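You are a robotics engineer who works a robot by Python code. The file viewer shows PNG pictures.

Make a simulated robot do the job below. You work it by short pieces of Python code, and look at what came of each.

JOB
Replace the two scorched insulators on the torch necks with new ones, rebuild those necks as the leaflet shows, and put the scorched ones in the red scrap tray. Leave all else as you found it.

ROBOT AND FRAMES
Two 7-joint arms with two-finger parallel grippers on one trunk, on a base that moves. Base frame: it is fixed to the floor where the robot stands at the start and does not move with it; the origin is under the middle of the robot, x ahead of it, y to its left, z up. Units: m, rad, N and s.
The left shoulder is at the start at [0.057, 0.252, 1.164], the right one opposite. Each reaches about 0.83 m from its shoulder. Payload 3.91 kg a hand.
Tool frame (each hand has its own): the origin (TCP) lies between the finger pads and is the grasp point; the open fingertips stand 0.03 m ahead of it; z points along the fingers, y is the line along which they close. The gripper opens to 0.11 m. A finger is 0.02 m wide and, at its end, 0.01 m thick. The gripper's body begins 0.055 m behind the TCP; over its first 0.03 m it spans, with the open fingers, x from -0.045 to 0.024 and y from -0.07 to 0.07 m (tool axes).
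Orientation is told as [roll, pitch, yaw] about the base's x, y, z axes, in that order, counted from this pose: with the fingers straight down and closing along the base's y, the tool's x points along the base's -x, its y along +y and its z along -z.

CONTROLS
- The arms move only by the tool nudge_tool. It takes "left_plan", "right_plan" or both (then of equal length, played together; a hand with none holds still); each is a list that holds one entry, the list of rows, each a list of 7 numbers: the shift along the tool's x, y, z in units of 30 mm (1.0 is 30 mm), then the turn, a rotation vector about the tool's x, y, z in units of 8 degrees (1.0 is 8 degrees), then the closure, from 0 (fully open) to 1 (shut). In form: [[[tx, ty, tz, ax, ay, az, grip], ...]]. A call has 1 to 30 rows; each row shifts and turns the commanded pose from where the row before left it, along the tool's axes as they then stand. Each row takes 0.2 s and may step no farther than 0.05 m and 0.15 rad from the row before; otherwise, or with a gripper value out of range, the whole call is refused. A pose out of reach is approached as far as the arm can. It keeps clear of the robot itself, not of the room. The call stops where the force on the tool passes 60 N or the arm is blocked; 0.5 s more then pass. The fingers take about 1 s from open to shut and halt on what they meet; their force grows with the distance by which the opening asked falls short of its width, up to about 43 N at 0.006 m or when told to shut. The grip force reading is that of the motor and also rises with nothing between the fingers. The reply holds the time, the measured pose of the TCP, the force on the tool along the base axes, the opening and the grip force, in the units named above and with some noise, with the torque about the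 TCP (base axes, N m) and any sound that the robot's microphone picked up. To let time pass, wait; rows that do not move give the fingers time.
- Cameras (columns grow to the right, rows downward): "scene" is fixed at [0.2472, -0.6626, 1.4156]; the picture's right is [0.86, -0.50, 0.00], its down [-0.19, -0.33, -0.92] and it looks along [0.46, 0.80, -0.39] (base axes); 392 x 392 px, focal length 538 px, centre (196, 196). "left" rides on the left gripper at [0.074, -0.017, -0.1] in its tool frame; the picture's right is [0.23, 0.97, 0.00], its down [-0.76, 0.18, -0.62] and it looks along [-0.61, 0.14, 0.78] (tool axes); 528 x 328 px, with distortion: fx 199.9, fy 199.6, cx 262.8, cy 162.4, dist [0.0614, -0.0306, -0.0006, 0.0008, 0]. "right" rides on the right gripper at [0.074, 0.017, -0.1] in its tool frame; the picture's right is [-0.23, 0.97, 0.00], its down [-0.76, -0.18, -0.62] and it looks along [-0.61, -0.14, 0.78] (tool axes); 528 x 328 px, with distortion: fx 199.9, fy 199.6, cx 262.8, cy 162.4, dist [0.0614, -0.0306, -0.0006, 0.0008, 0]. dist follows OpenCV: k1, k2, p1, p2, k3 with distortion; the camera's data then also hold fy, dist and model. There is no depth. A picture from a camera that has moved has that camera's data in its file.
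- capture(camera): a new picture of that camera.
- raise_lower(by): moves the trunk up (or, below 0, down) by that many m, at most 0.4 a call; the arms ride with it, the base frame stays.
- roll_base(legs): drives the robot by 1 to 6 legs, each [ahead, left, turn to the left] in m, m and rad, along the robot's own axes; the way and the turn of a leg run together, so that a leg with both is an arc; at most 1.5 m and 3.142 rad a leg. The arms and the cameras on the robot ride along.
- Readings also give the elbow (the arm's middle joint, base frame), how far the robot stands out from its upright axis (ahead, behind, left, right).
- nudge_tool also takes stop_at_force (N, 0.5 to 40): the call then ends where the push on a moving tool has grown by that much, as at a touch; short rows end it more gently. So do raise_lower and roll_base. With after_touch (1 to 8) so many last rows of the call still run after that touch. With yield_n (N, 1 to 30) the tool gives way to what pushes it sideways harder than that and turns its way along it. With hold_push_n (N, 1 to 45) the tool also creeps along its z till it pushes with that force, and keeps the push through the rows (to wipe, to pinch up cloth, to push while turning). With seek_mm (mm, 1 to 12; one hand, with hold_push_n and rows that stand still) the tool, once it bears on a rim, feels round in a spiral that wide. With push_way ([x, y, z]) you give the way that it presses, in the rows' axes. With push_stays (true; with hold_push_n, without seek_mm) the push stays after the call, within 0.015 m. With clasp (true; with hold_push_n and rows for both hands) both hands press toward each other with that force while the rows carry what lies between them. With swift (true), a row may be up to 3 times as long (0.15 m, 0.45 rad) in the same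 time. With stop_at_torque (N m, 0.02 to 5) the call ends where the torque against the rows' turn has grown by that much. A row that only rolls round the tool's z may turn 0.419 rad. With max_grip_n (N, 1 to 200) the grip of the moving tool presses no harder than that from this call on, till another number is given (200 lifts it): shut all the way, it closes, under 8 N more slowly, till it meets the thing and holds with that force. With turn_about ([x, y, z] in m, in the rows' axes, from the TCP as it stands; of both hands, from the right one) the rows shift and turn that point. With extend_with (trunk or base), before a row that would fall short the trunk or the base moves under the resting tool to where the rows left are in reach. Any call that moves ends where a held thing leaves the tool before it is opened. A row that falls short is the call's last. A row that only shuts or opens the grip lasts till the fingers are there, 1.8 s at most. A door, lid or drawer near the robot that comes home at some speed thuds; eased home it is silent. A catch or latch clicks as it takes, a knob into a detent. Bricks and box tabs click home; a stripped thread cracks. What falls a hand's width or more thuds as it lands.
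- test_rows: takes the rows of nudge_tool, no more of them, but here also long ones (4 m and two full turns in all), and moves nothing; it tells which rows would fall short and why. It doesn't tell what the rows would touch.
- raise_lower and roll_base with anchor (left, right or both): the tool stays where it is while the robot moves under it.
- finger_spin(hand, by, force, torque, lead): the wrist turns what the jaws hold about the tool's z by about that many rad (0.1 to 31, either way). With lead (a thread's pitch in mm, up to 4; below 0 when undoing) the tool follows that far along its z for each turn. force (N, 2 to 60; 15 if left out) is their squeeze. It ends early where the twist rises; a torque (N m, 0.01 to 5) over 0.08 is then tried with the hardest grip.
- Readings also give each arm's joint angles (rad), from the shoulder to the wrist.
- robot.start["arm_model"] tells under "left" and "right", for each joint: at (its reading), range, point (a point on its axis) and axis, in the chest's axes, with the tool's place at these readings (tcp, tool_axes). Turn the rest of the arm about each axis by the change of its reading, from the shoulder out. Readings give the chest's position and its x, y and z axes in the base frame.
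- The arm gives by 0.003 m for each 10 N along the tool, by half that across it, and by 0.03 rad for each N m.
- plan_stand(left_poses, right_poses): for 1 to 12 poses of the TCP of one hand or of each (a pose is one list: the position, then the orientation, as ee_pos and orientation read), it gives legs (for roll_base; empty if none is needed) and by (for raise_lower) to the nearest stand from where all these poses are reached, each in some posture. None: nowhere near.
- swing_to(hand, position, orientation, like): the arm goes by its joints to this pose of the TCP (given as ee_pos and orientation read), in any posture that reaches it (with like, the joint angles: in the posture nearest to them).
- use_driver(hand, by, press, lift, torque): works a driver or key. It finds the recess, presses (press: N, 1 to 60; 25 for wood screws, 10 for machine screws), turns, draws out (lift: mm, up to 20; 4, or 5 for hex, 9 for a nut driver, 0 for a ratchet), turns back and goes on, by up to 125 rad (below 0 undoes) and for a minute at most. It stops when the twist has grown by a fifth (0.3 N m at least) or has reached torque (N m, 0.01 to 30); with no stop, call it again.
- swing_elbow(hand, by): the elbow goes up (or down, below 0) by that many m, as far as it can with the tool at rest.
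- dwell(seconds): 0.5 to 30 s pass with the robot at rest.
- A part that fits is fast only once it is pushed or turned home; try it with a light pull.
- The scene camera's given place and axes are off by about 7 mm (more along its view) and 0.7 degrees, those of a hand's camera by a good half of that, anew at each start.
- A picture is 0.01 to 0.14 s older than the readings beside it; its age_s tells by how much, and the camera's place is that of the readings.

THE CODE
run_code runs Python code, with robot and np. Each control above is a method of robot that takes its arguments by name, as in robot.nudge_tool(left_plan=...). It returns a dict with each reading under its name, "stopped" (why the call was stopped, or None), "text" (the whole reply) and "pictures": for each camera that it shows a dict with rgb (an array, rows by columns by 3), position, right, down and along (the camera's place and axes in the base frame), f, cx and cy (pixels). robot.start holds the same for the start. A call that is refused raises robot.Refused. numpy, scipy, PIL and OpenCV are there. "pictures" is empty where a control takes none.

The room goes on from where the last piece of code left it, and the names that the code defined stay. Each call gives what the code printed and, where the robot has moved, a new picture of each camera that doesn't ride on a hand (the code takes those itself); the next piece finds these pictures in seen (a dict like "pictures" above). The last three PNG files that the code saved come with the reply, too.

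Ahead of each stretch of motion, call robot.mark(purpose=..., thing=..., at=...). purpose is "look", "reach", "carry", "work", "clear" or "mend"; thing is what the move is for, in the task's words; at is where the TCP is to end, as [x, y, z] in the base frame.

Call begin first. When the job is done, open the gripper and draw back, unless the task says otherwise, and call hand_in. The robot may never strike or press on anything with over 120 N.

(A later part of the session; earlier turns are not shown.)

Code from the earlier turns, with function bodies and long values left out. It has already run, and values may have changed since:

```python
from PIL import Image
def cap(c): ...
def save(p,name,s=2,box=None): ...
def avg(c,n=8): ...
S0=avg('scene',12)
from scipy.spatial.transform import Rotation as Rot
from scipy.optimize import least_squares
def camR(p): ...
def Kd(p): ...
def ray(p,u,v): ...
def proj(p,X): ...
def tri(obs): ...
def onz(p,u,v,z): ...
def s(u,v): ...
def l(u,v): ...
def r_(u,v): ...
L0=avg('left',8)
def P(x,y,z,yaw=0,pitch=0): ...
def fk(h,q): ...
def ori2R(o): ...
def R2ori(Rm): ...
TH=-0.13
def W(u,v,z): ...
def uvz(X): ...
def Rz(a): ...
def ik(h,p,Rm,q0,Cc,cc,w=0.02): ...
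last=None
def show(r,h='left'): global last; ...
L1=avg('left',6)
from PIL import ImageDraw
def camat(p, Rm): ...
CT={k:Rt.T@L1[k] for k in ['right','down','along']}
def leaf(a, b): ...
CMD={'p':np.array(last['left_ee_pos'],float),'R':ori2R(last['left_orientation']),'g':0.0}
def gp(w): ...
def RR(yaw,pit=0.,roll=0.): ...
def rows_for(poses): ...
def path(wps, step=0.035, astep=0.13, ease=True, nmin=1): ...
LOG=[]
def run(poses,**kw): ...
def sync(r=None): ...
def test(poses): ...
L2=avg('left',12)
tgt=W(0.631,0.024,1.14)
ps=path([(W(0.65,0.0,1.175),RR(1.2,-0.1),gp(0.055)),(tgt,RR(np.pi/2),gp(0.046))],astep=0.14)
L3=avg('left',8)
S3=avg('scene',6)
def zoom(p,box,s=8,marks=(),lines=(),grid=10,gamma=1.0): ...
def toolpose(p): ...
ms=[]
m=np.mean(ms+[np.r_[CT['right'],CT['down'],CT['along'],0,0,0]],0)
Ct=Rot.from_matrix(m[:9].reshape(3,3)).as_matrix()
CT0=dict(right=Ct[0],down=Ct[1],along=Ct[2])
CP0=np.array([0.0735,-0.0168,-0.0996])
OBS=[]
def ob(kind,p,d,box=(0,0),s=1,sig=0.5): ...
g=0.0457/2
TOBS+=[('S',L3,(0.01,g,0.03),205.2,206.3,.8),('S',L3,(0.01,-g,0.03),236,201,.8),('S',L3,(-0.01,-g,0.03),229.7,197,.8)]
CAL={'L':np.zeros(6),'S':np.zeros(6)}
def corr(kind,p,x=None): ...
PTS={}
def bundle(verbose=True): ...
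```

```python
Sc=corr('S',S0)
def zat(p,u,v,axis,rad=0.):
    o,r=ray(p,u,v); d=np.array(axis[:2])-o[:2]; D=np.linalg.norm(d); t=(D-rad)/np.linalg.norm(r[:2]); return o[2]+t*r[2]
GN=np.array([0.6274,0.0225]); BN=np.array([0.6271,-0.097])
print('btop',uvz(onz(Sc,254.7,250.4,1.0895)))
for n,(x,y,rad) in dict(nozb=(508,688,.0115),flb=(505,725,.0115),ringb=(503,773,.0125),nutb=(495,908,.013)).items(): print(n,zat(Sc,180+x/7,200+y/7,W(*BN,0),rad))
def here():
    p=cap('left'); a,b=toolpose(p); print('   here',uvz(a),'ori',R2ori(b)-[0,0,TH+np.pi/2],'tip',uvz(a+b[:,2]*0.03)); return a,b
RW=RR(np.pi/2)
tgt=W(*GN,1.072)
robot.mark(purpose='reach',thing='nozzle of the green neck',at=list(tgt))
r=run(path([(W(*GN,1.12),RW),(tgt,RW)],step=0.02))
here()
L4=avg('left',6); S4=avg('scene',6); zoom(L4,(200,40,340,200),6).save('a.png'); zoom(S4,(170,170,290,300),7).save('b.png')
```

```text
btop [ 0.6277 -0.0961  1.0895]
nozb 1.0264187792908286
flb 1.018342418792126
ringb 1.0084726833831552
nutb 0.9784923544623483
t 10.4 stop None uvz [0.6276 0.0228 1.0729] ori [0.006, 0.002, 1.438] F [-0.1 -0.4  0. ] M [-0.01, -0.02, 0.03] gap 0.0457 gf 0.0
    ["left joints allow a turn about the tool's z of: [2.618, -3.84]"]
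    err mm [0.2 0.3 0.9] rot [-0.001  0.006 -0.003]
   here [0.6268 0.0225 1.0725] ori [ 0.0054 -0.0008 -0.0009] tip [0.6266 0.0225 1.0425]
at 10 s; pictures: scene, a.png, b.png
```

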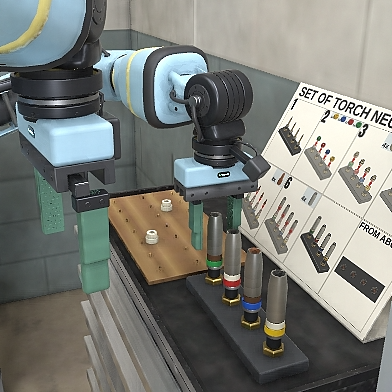

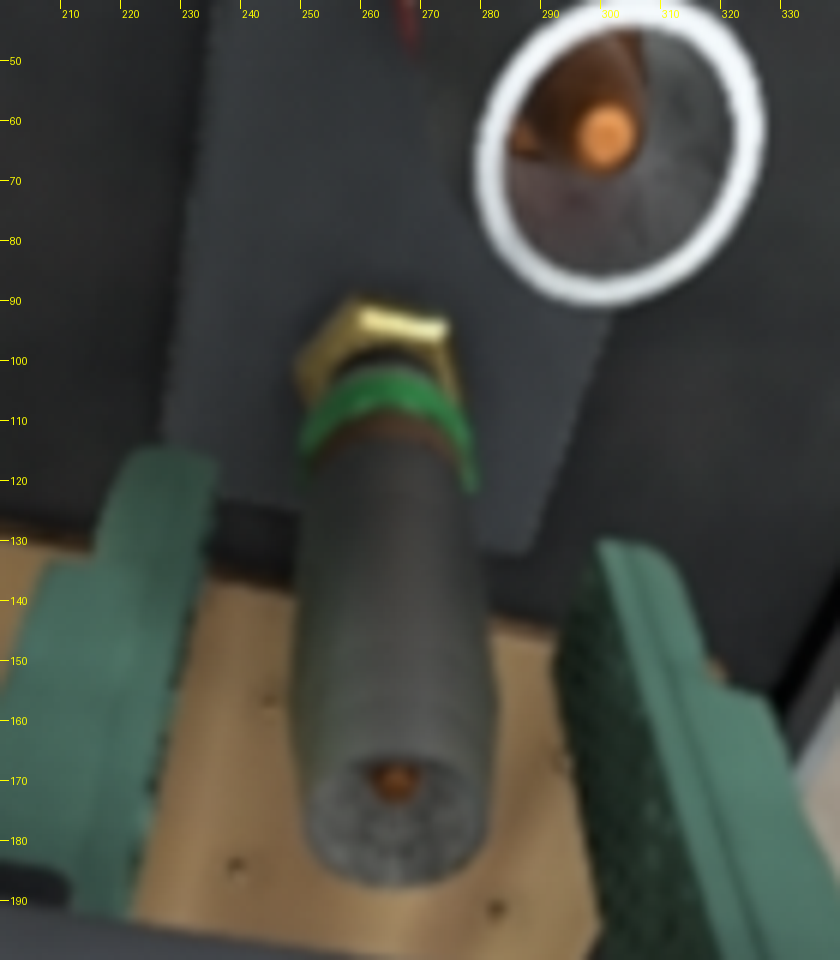

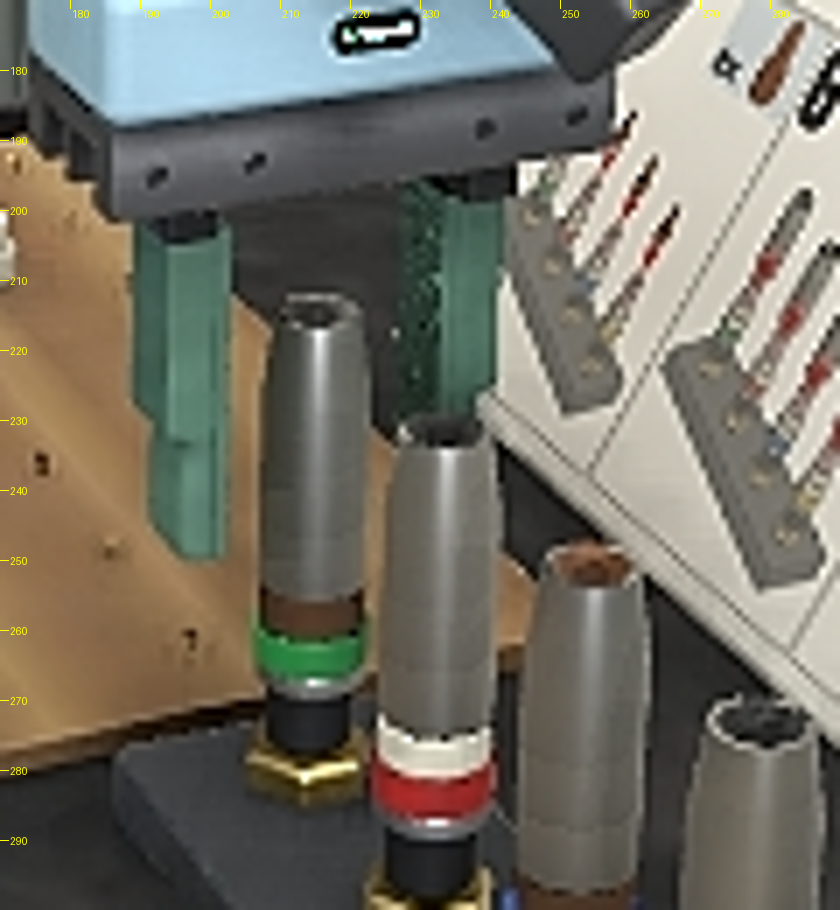

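```python
ob('L',L4,dict(gtop=(397,822),rtop=(620,152),r1c1=(269,699),r1c2=(237,866),r0c2=(497,909),r0c1=(563,762),pcNL=(527,552)),(200,40),6)
bundle(False)
for n in ['gtop','rtop','ytop','i1','i2']: print(n,uvz(PTS[n]))
RW=RR(np.pi/2,0,-0.005)
def hold(n=1,g=None): return [(CMD['p'].copy(),CMD['R'].copy(),CMD['g'] if g is None else g) for i in range(n)]
r=run([(CMD['p'].copy(),RW,1.0)]+[(CMD['p'].copy(),RW,1.0)]*3,max_grip_n=20)
here()
L5=avg('left',6); zoom(L5,(200,40,340,200),6).save('a.png')
```

```text
L [-0.0036 -0.     -0.0041  0.0045  0.0074 -0.001 ] [0.0008 0.0006 0.0014 0.0026 0.0025 0.0029]
S [-0.0043 -0.0019 -0.0052 -0.0037 -0.0012 -0.0045] [0.0033 0.0038 0.0055 0.0047 0.0038 0.006 ]
rms 7.046919875743791
tool res [-0.9 -0.7 -1.7  0.4  1.4  0.1 -0.9 -0.5 -1.2  1.   1.  -0.4  1.  -1.1 -1.4 -0.2 -1.  -1.4]
gtop [0.6274 0.0227 1.0891]
rtop [ 0.6273 -0.0375  1.0886]
ytop [ 0.6268 -0.1577  1.0897]
i1 [0.5861 0.2054 0.9823]
i2 [0.6593 0.3314 0.9801]
t 11.7 stop None uvz [0.6278 0.0227 1.0728] ori [-0.006, 0.0, 1.438] F [ 0.3 -0.1 -0.1] M [0.04, -0.01, -0.02] gap 0.0233 gf 6.4
    ['left_mean force: [0.25, -0.06, 0.06]', "left joints allow a turn about the tool's z of: [2.618, -3.84]"]
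    err mm [0.4 0.2 0.8] rot [-0.    -0.001 -0.003]
   here [0.626  0.0215 1.0718] ori [-0.0047 -0.0038  0.0001] tip [0.6261 0.0216 1.0418]
at 12 s; pictures: scene, a.png
```

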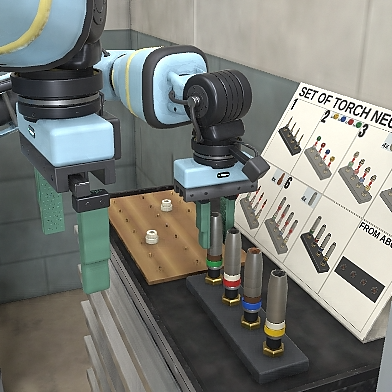

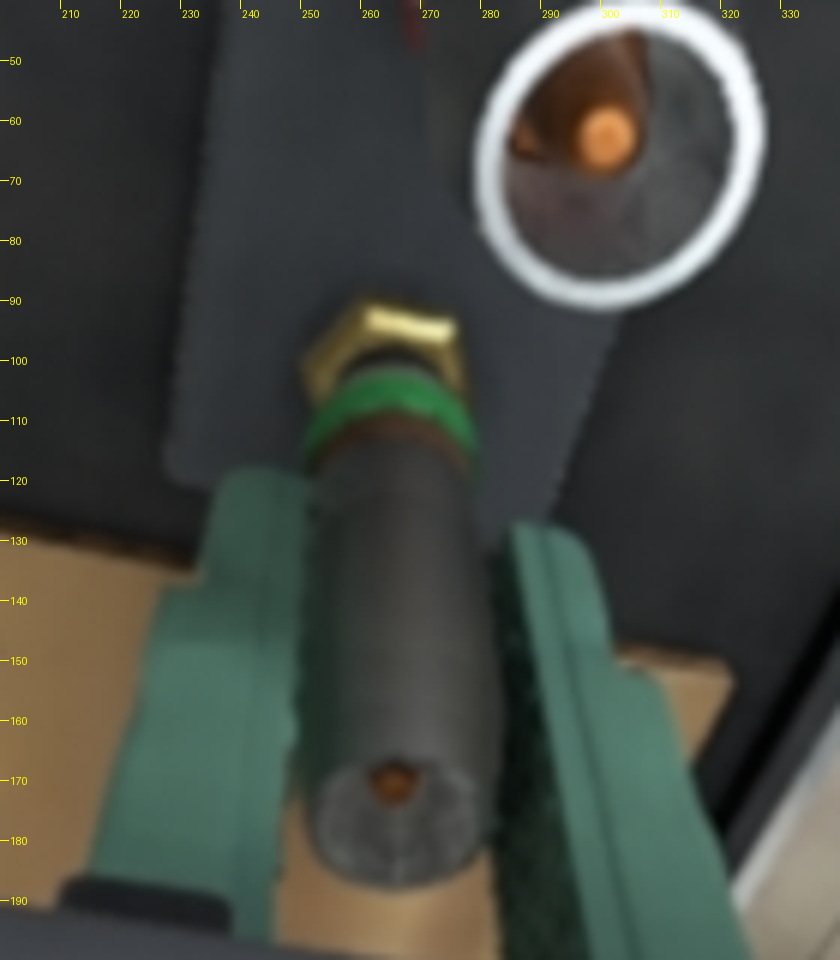

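```python
OBS[:]=[o for o in OBS if o[1] is not L4]
ob('L',L4,dict(gtop=(397,822),rtop=(620,152),r1c0=(269,699),r1c1=(237,866),r0c1=(497,909),r0c0=(563,762),pcNL=(527,552)),(200,40),6)
bundle(False)
for n in ['gtop','rtop','ytop','i1','i2','r0c0','r1c0','r1c1']: print(n,uvz(PTS[n]))
robot.mark(purpose='work',thing='nozzle of the green neck',at=list(W(*GN,1.087)))
r=run(path([(W(*GN,1.087),)],step=0.005,ease=False),stop_at_force=12)
L6=avg('left',4); S6=avg('scene',6); zoom(L6,(200,40,340,200),6).save('a.png'); zoom(S6,(170,170,290,300),7).save('b.png')
```

```text
L [-0.0033 -0.0006 -0.0029  0.0019  0.0069 -0.0014] [0.0007 0.0006 0.0011 0.0023 0.0023 0.0029]
S [-0.0036 -0.0012 -0.0018 -0.0022 -0.0016 -0.0025] [0.003  0.0034 0.0045 0.0043 0.0035 0.0054]
rms 0.5969120104859288
tool res [-0.9 -0.7 -1.7  0.5  1.  -0.  -0.5 -0.4 -0.9  1.2  0.4 -0.5  0.8 -0.7 -1.5  0.  -1.2 -1.2]
gtop [0.6273 0.0225 1.0892]
rtop [ 0.6274 -0.0374  1.089 ]
ytop [ 0.627  -0.1569  1.0898]
i1 [0.5864 0.2049 0.9835]
i2 [0.6597 0.3312 0.9812]
r0c0 [0.5668 0.1034 0.9679]
r1c0 [0.6322 0.1039 0.966 ]
r1c1 [0.6314 0.1531 0.9677]
t 13.0 stop None uvz [0.626  0.0219 1.0867] ori [-0.007, 0.001, 1.439] F [ 0.7 -1.6 -4.5] M [-0.06, -0.04, -0.01] gap 0.0231 gf 16.7
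    ["left joints allow a turn about the tool's z of: [2.618, -3.84]"]
    err mm [-1.4 -0.6 -0.3] rot [-0.001 -0.002 -0.002]
at 13 s; pictures: scene, a.png, b.png
```

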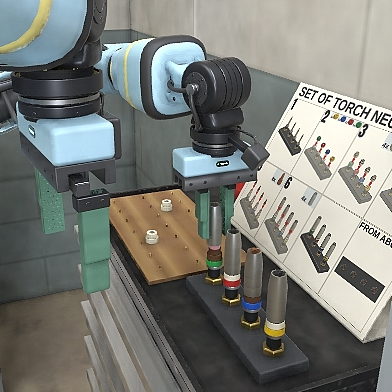

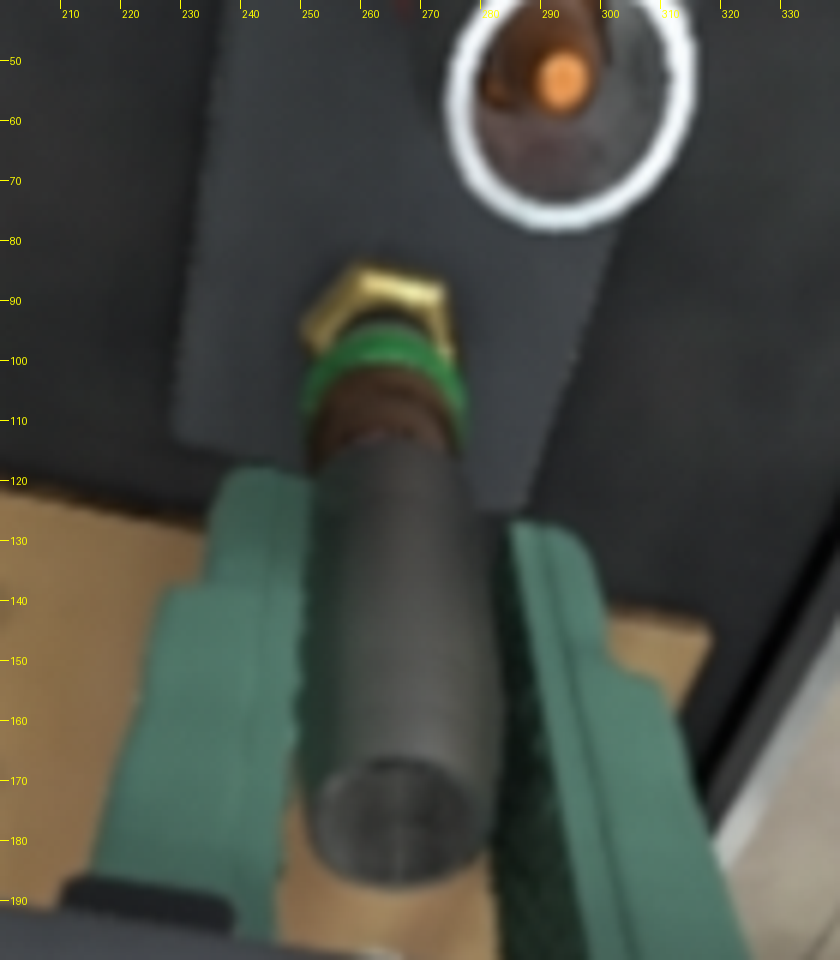

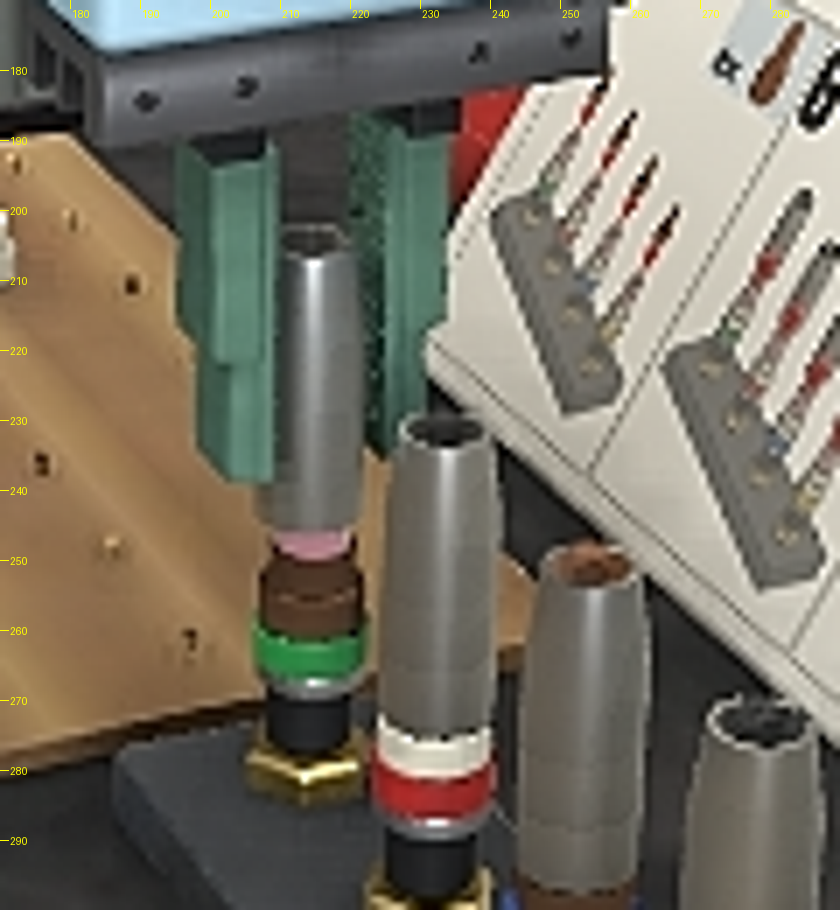

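```python
robot.mark(purpose='work',thing='nozzle of the green neck',at=list(W(*GN,1.147)))
r=run(path([(W(*GN,1.147),)],step=0.012,ease=False),stop_at_force=8)
L7=avg('left',6); S7=avg('scene',10); zoom(L7,(200,40,340,200),6).save('a.png'); zoom(S7,(185,150,255,290),9).save('b.png')
```

```text
t 15.8 stop None uvz [0.627  0.023  1.1457] ori [-0.007, -0.001, 1.438] F [-0.2 -1.1  0.2] M [0.0, 0.0, -0.02] gap 0.0231 gf 16.9
    ["left joints allow a turn about the tool's z of: [2.618, -3.84]", 'heard: pop']
    err mm [-0.4  0.5 -1.3] rot [ 0.001 -0.002 -0.003]
at 16 s; pictures: scene, a.png, b.png
```

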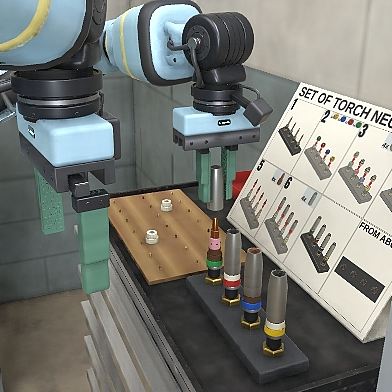

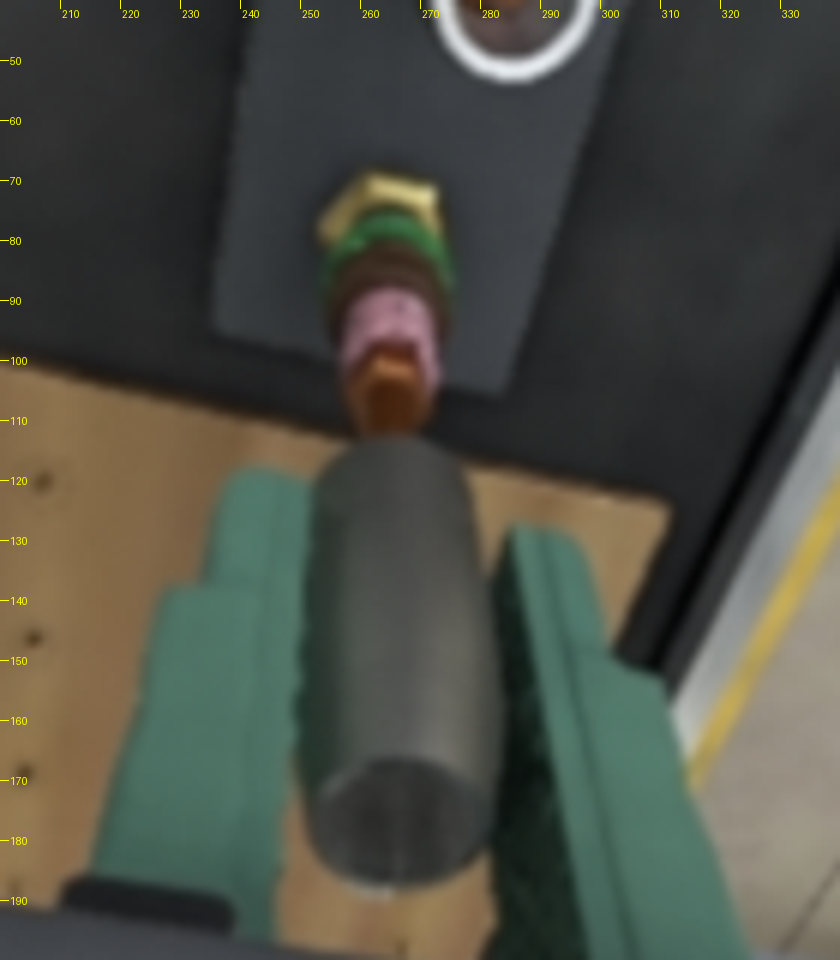

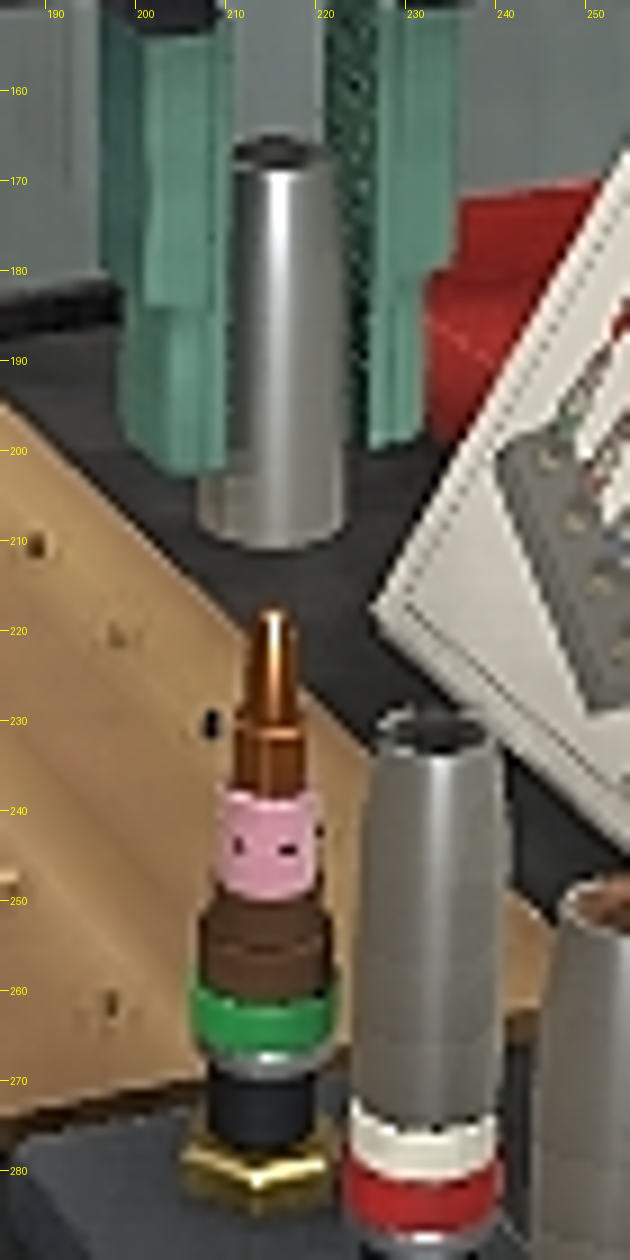

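```python
Sc=corr('S',S0)
for n,(x,y,rad) in dict(tiptop=(273,612,0),hextop=(270,733,.006),hexbot=(268,797,.006),difbot=(268,898,.008),flangetop=(265,955,.0115),flb=(265,1000,.0115),ringb=(265,1052,.0125),nozb=(271,548,.0115)).items(): print(n,round(zat(Sc,185+x/9,150+y/9,W(*GN,0),rad),4))
D=np.linalg.norm((W(*GN,1.05)-Sc['position'])@Sc['along']); print('mm/px',D/538.5*1000, [round(w/9*D/538.5*1000,1) for w in (50,74,102,132,145)])
PK={'noz':np.array([0.665,0.128]),'tip':np.array([0.665,0.178]),'dif':np.array([0.665,0.228])}
robot.mark(purpose='carry',thing='nozzle of the green neck',at=list(W(*PK['noz'],1.01)))
r=run(path([(W(0.642,0.065,1.142),),(W(0.663,0.122,1.075),),(W(*PK['noz'],1.016),)],step=0.03))
L8=avg('left',4); S8=avg('scene',6); zoom(L8,(200,40,340,200),6).save('a.png'); zoom(S8,(150,160,260,290),7).save('b.png')
```

```text
tiptop 1.0832
hextop 1.0643
hexbot 1.0526
difbot 1.035
flangetop 1.0262
flb 1.0178
ringb 1.0085
nozb 1.0998
mm/px 1.4845762953374653 [np.float64(8.2), np.float64(12.2), np.float64(16.8), np.float64(21.8), np.float64(23.9)]
t 17.7 stop None uvz [0.6649 0.1279 1.0162] ori [-0.007, -0.001, 1.439] F [ 0.3  0.1 -0.8] M [-0.02, 0.01, 0.02] gap 0.0231 gf 16.7
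    ["left joints allow a turn about the tool's z of: [2.443, -3.84]"]
    err mm [-0.1 -0.1  0.2] rot [ 0.001 -0.002 -0.002]
at 18 s; pictures: scene, a.png, b.png
```

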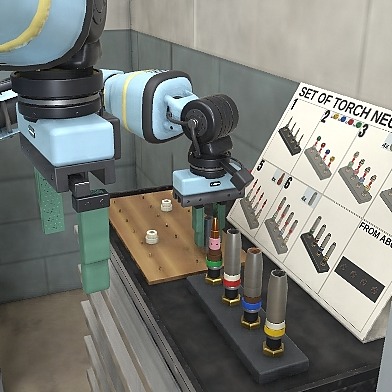

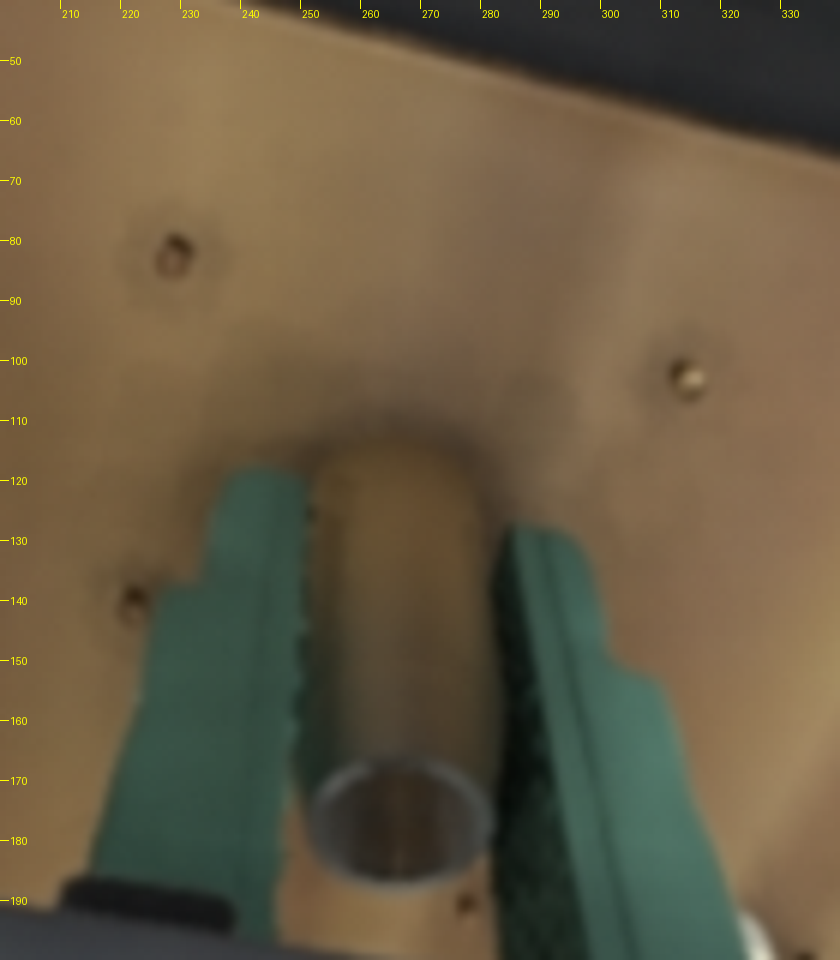

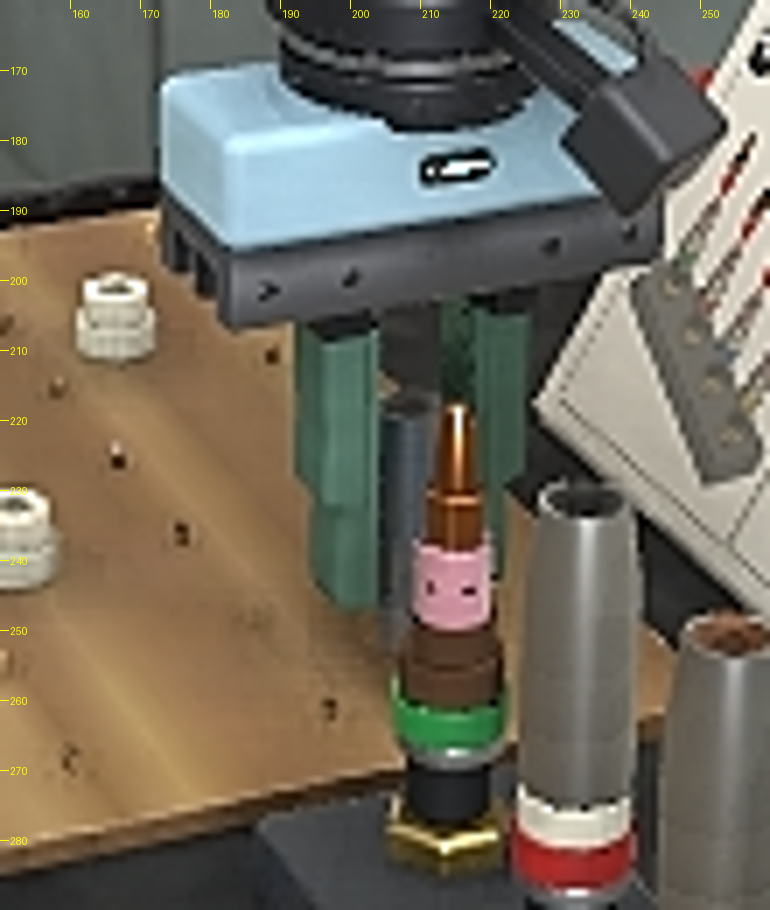

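```python
def down(z,step=0.0012,f=3,**kw):
    p=CMD['p'].copy(); p[2]=z
    r=run(path([(p,)],step=step,ease=False),stop_at_force=f,**kw)
    if r['stopped']: CMD['p'][2]=r['left_ee_pos'][2]
    return r
r=down(1.005)
here()
```

```text
t 19.5 stop stopped in row 6 (left hand): the force on the tool changed by as much as was asked; the commanded pose now lies on the row's line, as far along as the tool got uvz [0.6626 0.1274 1.0118] ori [-0.007, -0.001, 1.438] F [ 1.1 -0.1  0.3] M [0.01, 0.0, 0.04] gap 0.0231 gf 16.5
    ["left joints allow a turn about the tool's z of: [2.443, -3.84]", "stopped in row 6 (left hand): the force on the tool changed by as much as was asked; the commanded pose now lies on the row's line, as far along as the tool got"]
    err mm [-2.4 -0.6  6.8] rot [ 0.001 -0.002 -0.003]
   here [0.6642 0.1269 1.0119] ori [-0.005  -0.0021 -0.0016] tip [0.6643 0.1269 0.9819]
at 20 s; pictures: scene
```

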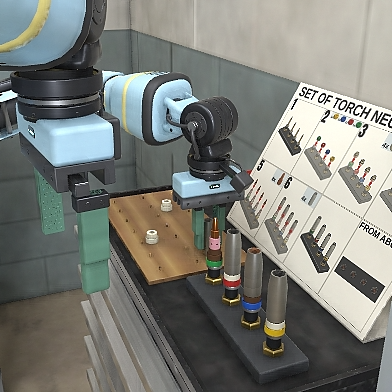

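```python
PZ={'noz':CMD['p'][2]}
robot.mark(purpose='clear',thing='nozzle of the green neck',at=list(W(*PK['noz'],1.07)))
r=run(hold(1,gp(0.040)))
Lp=avg('left',4); REF={'noz_park':Lp}
zoom(Lp,(200,40,340,200),6).save('c.png')
robot.mark(purpose='reach',thing='contact tip of the green neck',at=list(W(*GN,1.086)))
r=run(path([(W(*PK['noz'],1.06),),(W(0.645,0.095,1.092),),(W(GN[0],0.055,1.092),None,gp(0.036)),(W(*GN,1.086),None,gp(0.032))],step=0.025))
here()
L9=avg('left',10); S9=avg('scene',10); zoom(L9,(230,85,310,175),11,gamma=0.7).save('a.png'); zoom(S9,(185,190,255,290),10).save('b.png')
```

```text
t 20.1 stop None uvz [0.6626 0.1274 1.0118] ori [-0.007, -0.001, 1.438] F [-0.6  0.2 -0.2] M [-0.02, 0.03, -0.03] gap 0.0401 gf 0.1
    ['left_mean force: [0.01, 0.01, -0.02]', "left joints allow a turn about the tool's z of: [2.443, -3.84]"]
    err mm [-2.4 -0.6  0. ] rot [ 0.001 -0.002 -0.003]
t 22.3 stop None uvz [0.6258 0.0223 1.0839] ori [-0.003, -0.001, 1.439] F [ 0.6 -0.4 -0.2] M [0.01, 0.03, -0.02] gap 0.0324 gf 0.2
    ["left joints allow a turn about the tool's z of: [2.618, -3.84]"]
    err mm [-1.6 -0.2 -2.1] rot [ 0.001  0.002 -0.002]
   here [0.6245 0.0227 1.0854] ori [ 0.0015 -0.0035 -0.0006] tip [0.6245 0.0228 1.0554]
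at 22 s; pictures: scene, c.png, a.png, b.png
```

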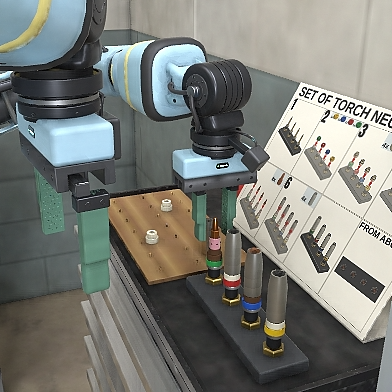

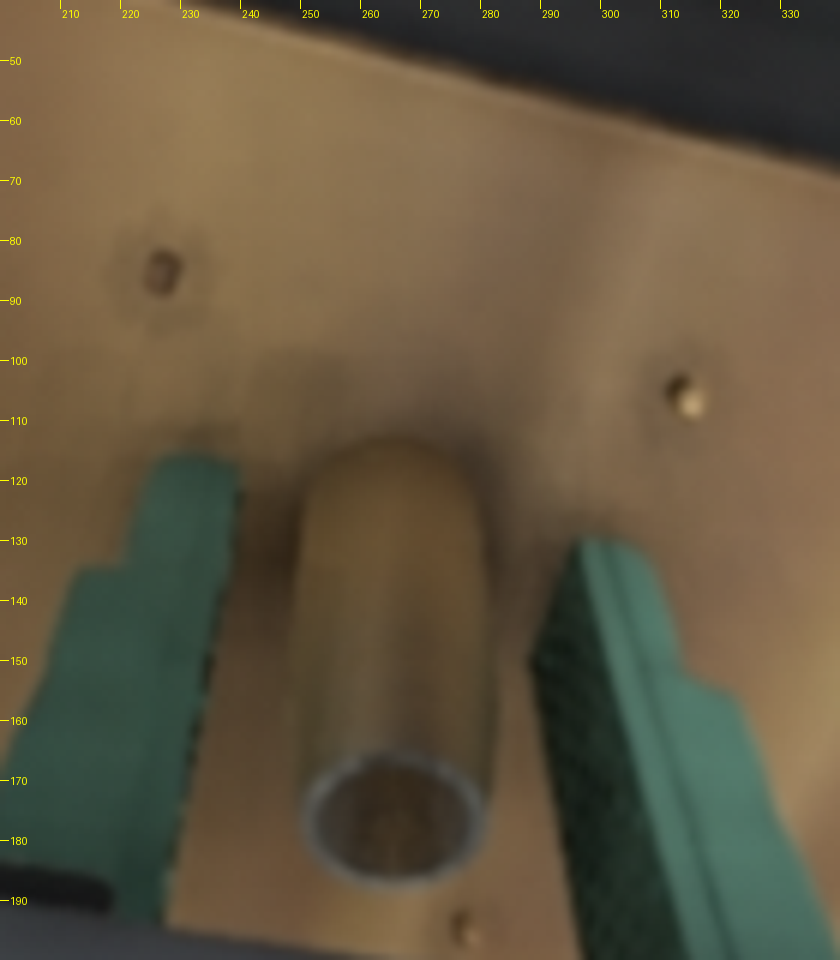

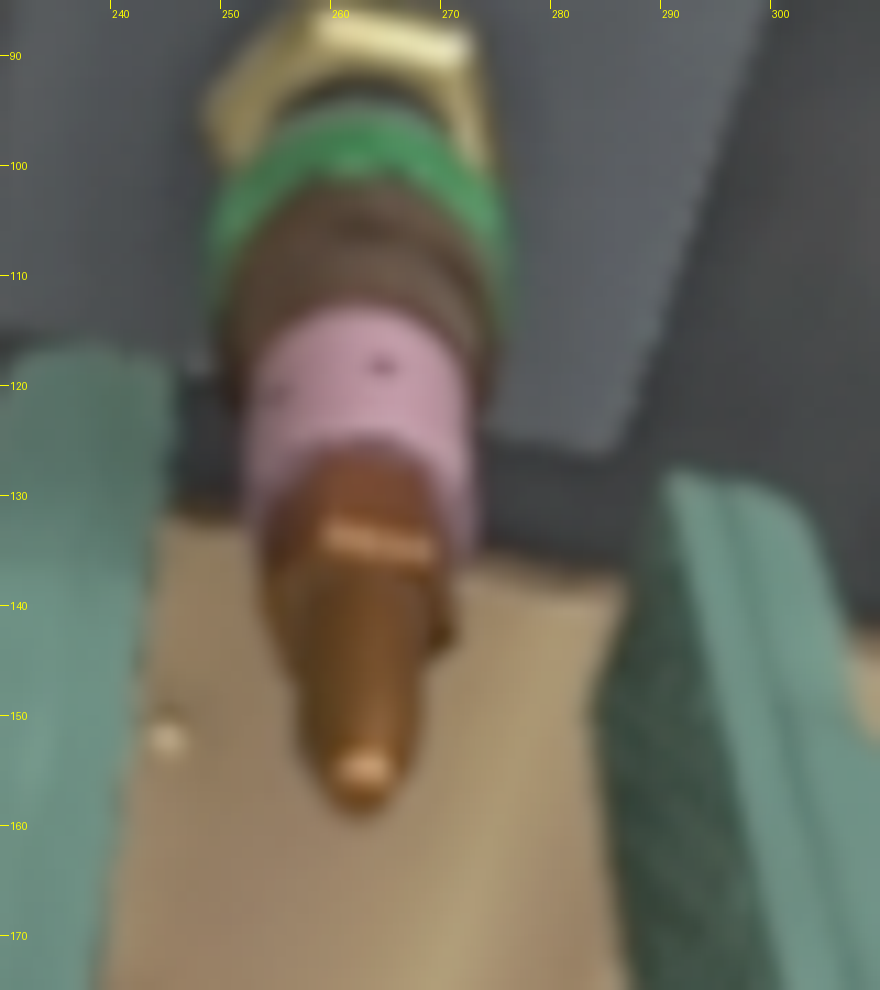

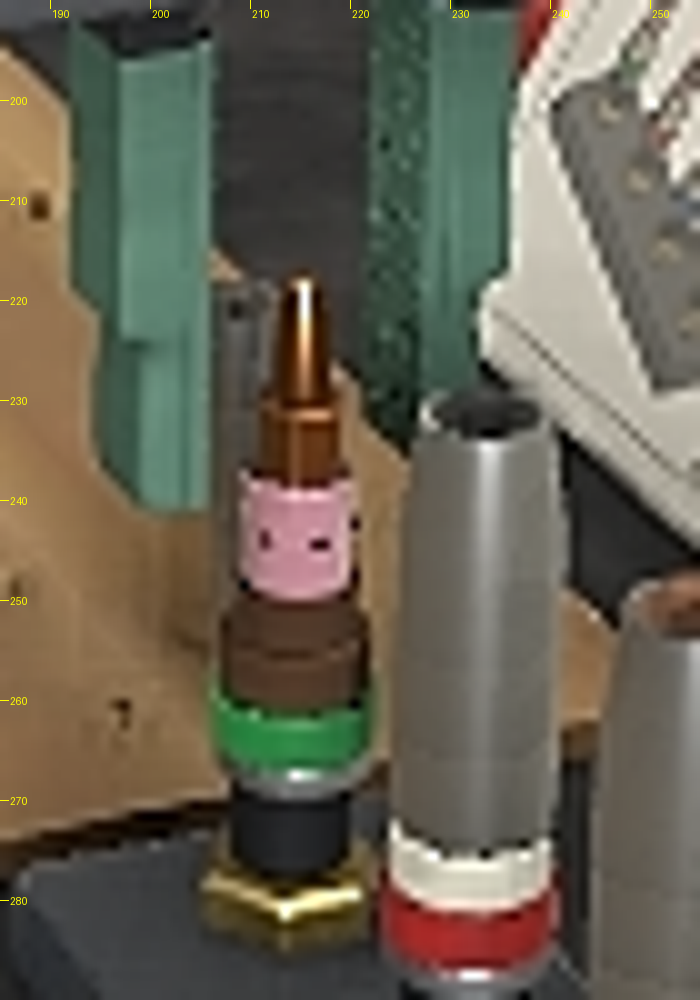

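```python
from scipy.ndimage import map_coordinates, gaussian_filter
def toolcam():
    d={k:L3[k] for k in ('f','fy','cx','cy','dist')}; d.update(CT0); d['position']=CP0.copy(); return corr('L',d)
TC=toolcam()
def tpt(u,v,zt): return onz(TC,u,v,zt)
def circ(c,r,n=48):
    a=np.linspace(0,2*np.pi,n+1); return np.c_[c[0]+r*np.cos(a),c[1]+r*np.sin(a),np.full(n+1,c[2])]
def samp(img,uv): return map_coordinates(img,[uv[:,1]-.5,uv[:,0]-.5],order=1,mode='nearest')
from scipy.optimize import minimize
def fitrim(p,c0,r=0.0083,freez=True):
    img=gaussian_filter(np.asarray(p['rgb']).astype(float).min(2),0.7)
    def f(x):
        c=np.array([x[0],x[1],x[2] if freez else c0[2]*1000])/1000
        uv=proj(TC,circ(c,r,90)); ok=uv[:,1]>1
        return -samp(img,uv)[ok].mean()
    best=min(((f(np.array(c0)*1000+[a,b,0]),a,b) for a in np.arange(-5,5.1,.5) for b in np.arange(-5,5.1,.5)))
    x0=np.array(c0)*1000+[best[1],best[2],0]
    so=minimize(f,x0,method='Nelder-Mead',options=dict(initial_simplex=x0+np.vstack([np.zeros(3),np.diag([.4,.4,1.5])]),xatol=.01,fatol=.01))
    c=so.x/1000
    if not freez: c[2]=c0[2]
    return c,-so.fun
print('nozzle held',tpt(265.7,177.3,-0.0168),tpt(200+400/6,40+823/6,-0.0168))
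print('tip top',tpt(262.7,155.6,0.0015))
for nm,p,z in [('L3',L3,1.14),('L4',L4,1.0725),('L5',L5,1.0725),('L6',L6,1.087),('L7',L7,1.146),('L9',L9,1.085)]:
    a,b=toolpose(p)
    c,sc=fitrim(p,[0.06,0,z-1.089]); c2,sc2=fitrim(p,[0.06,0,z-1.089],freez=False)
    print(nm,(c*1000).round(2),round(sc),(c2*1000).round(2),round(sc2),'world',uvz(a+b@c),'pose',uvz(a))
```

```text
nozzle held [-0.0004 -0.0006 -0.0168] [-0.0002 -0.     -0.0168]
tip top [ 0.0012 -0.0026  0.0015]
L3 [60.91  3.79 52.5 ] 206 [61.03  3.56 51.  ] 206 world [ 0.627  -0.0362  1.0866] pose [0.6311 0.0247 1.1391]
L4 [ 59.43  -0.47 -16.34] 220 [ 59.46  -0.51 -16.5 ] 220 world [ 0.6273 -0.037   1.0887] pose [0.6268 0.0225 1.0725]
L5 [ 59.26  -0.46 -16.54] 218 [ 59.25  -0.46 -16.5 ] 218 world [ 0.6264 -0.0378  1.0881] pose [0.626  0.0215 1.0718]
L6 [59.6  -1.65 -0.19] 224 [59.88 -1.97 -2.  ] 221 world [ 0.6273 -0.0375  1.0901] pose [0.6257 0.0221 1.0898]
L7 [60.21 -0.37 57.74] 202 [60.25 -0.48 57.  ] 202 world [ 0.6261 -0.0362  1.0883] pose [0.6255 0.0238 1.1463]
L9 [59.52 -2.42 -2.92] 217 [59.68 -2.61 -4.  ] 216 world [ 0.6269 -0.0369  1.0881] pose [0.6245 0.0227 1.0854]
at 22 s; pictures: none, as the robot has not moved
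```

```python
RW=RR(np.pi/3)
RED=np.array([0.6272,-0.0371,1.0888]); YEL=np.array([0.6270,-0.1571,1.0890])
def locate(p=None,ref=None,zt=None):
    # true TCP (u,v,z) from the neighbouring nozzle's rim in the hand picture
    p=p or avg('left',4); ref=RED if ref is None else ref
    a,b=toolpose(p); c0=b.T@(W(*ref)-a)
    c,sc=fitrim(p,c0); c2,_=fitrim(p,c0,freez=False)
    t=uvz(W(*ref)-b@c); t2=uvz(W(*ref)-b@c2)
    print('   rim says TCP',t,t2,'score',round(sc),'| pose',uvz(a),'| cmd',uvz(CMD['p']),'tilt',(uvz(b[:,2])[:2]*1000).round(1))
    return t,t2,uvz(a),p
CMD['p']=W(0.6249,0.0224,1.0855)   # where the pictures put the hand
r=run(path([(W(*GN,1.0855),RW,gp(0.022))]))
t,t2,a,L10=locate(avg('left',8))
S10=avg('scene',10); zoom(L10,(200,20,380,180),6,gamma=0.7,lines=[proj(TC,[[0,0,-0.02],[0,0,0.08]])]).save('a.png'); zoom(S10,(185,190,255,290),10).save('b.png')
```

```text
t 24.0 stop None uvz [0.628  0.0239 1.0843] ori [0.004, -0.002, 0.913] F [0.5 0.3 0. ] M [-0.03, 0.01, 0.05] gap 0.0218 gf 0.0
    ["left joints allow a turn about the tool's z of: [2.094, -4.363]"]
    err mm [ 0.6  1.4 -1.2] rot [ 0.004  0.002 -0.004]
   rim says TCP [0.6275 0.0229 1.0855] [0.6277 0.023  1.0847] score 177 | pose [0.6289 0.0233 1.0847] | cmd [0.6274 0.0225 1.0855] tilt [-3.5  3. ]
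at 24 s; pictures: scene, a.png, b.png
```

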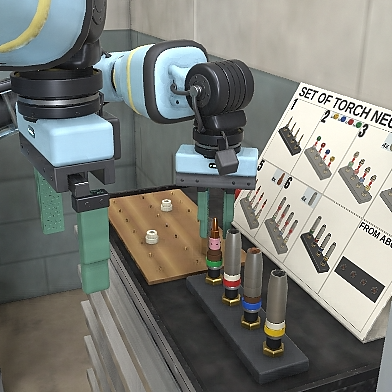

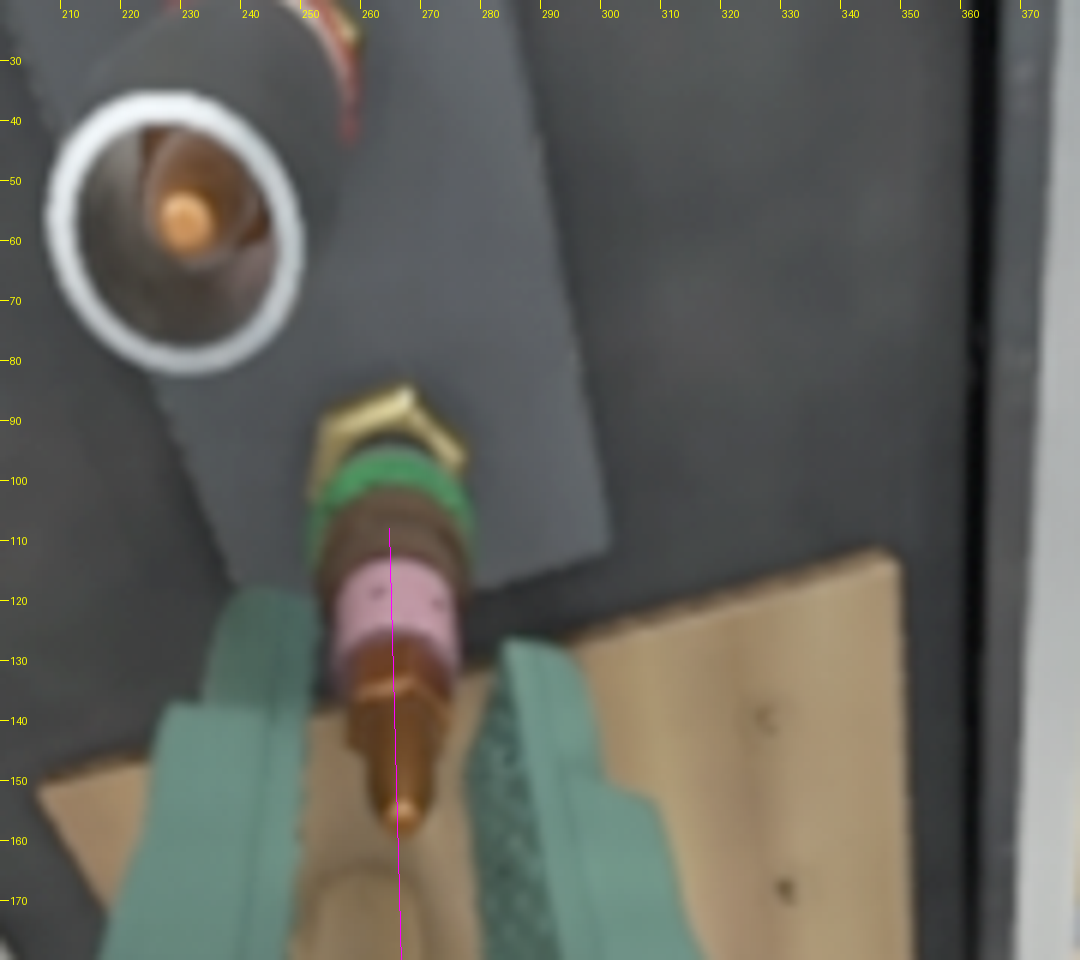

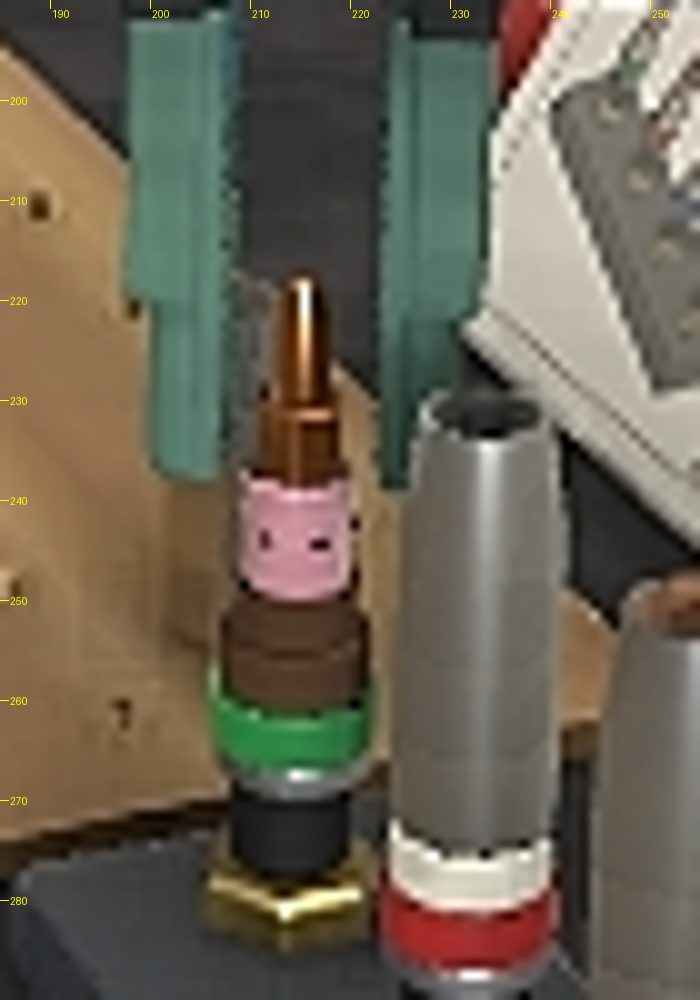

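```python
r=run(hold(4,1.0),max_grip_n=20)
t,t2,a,L11=locate(avg('left',6))
robot.mark(purpose='work',thing='contact tip of the green neck',at=list(W(*GN,1.115)))
r=run(path([(W(*GN,1.0955),)],step=0.002,ease=False),stop_at_force=10)
L12=avg('left',6);S12=avg('scene',10); zoom(L11,(230,85,310,175),8,gamma=0.7).save('c.png'); zoom(L12,(230,85,310,175),8,gamma=0.7).save('a.png'); zoom(S12,(185,190,255,290),10).save('b.png')
```

```text
t 25.6 stop None uvz [0.6277 0.0241 1.0844] ori [0.005, -0.002, 0.913] F [-2.9  1.2  0.5] M [-0.02, 0.0, -0.02] gap 0.0127 gf 20.1
    ['left_mean force: [-0.99, 0.63, 0.01]', "left joints allow a turn about the tool's z of: [2.094, -4.363]"]
    err mm [ 0.3  1.6 -1.1] rot [ 0.005  0.003 -0.004]
   rim says TCP [0.6272 0.0231 1.0857] [0.6273 0.0232 1.0848] score 179 | pose [0.6286 0.0234 1.0848] | cmd [0.6274 0.0225 1.0855] tilt [-4.4  3.3]
t 26.9 stop stopped in row 4 (left hand): the force on the tool changed by as much as was asked; the commanded pose now lies on the row's line, as far along as the tool got uvz [0.6277 0.0242 1.0848] ori [0.003, 0.0, 0.916] F [-0.3  0.1  1. ] M [-0.02, 0.0, 0.0] gap 0.0126 gf 19.9
    ["left joints allow a turn about the tool's z of: [2.094, -4.363]", "stopped in row 4 (left hand): the force on the tool changed by as much as was asked; the commanded pose now lies on the row's line, as far along as the tool got"]
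    err mm [  0.3   1.7 -10.7] rot [ 0.002  0.002 -0.001]
at 27 s; pictures: scene, c.png, a.png, b.png
```

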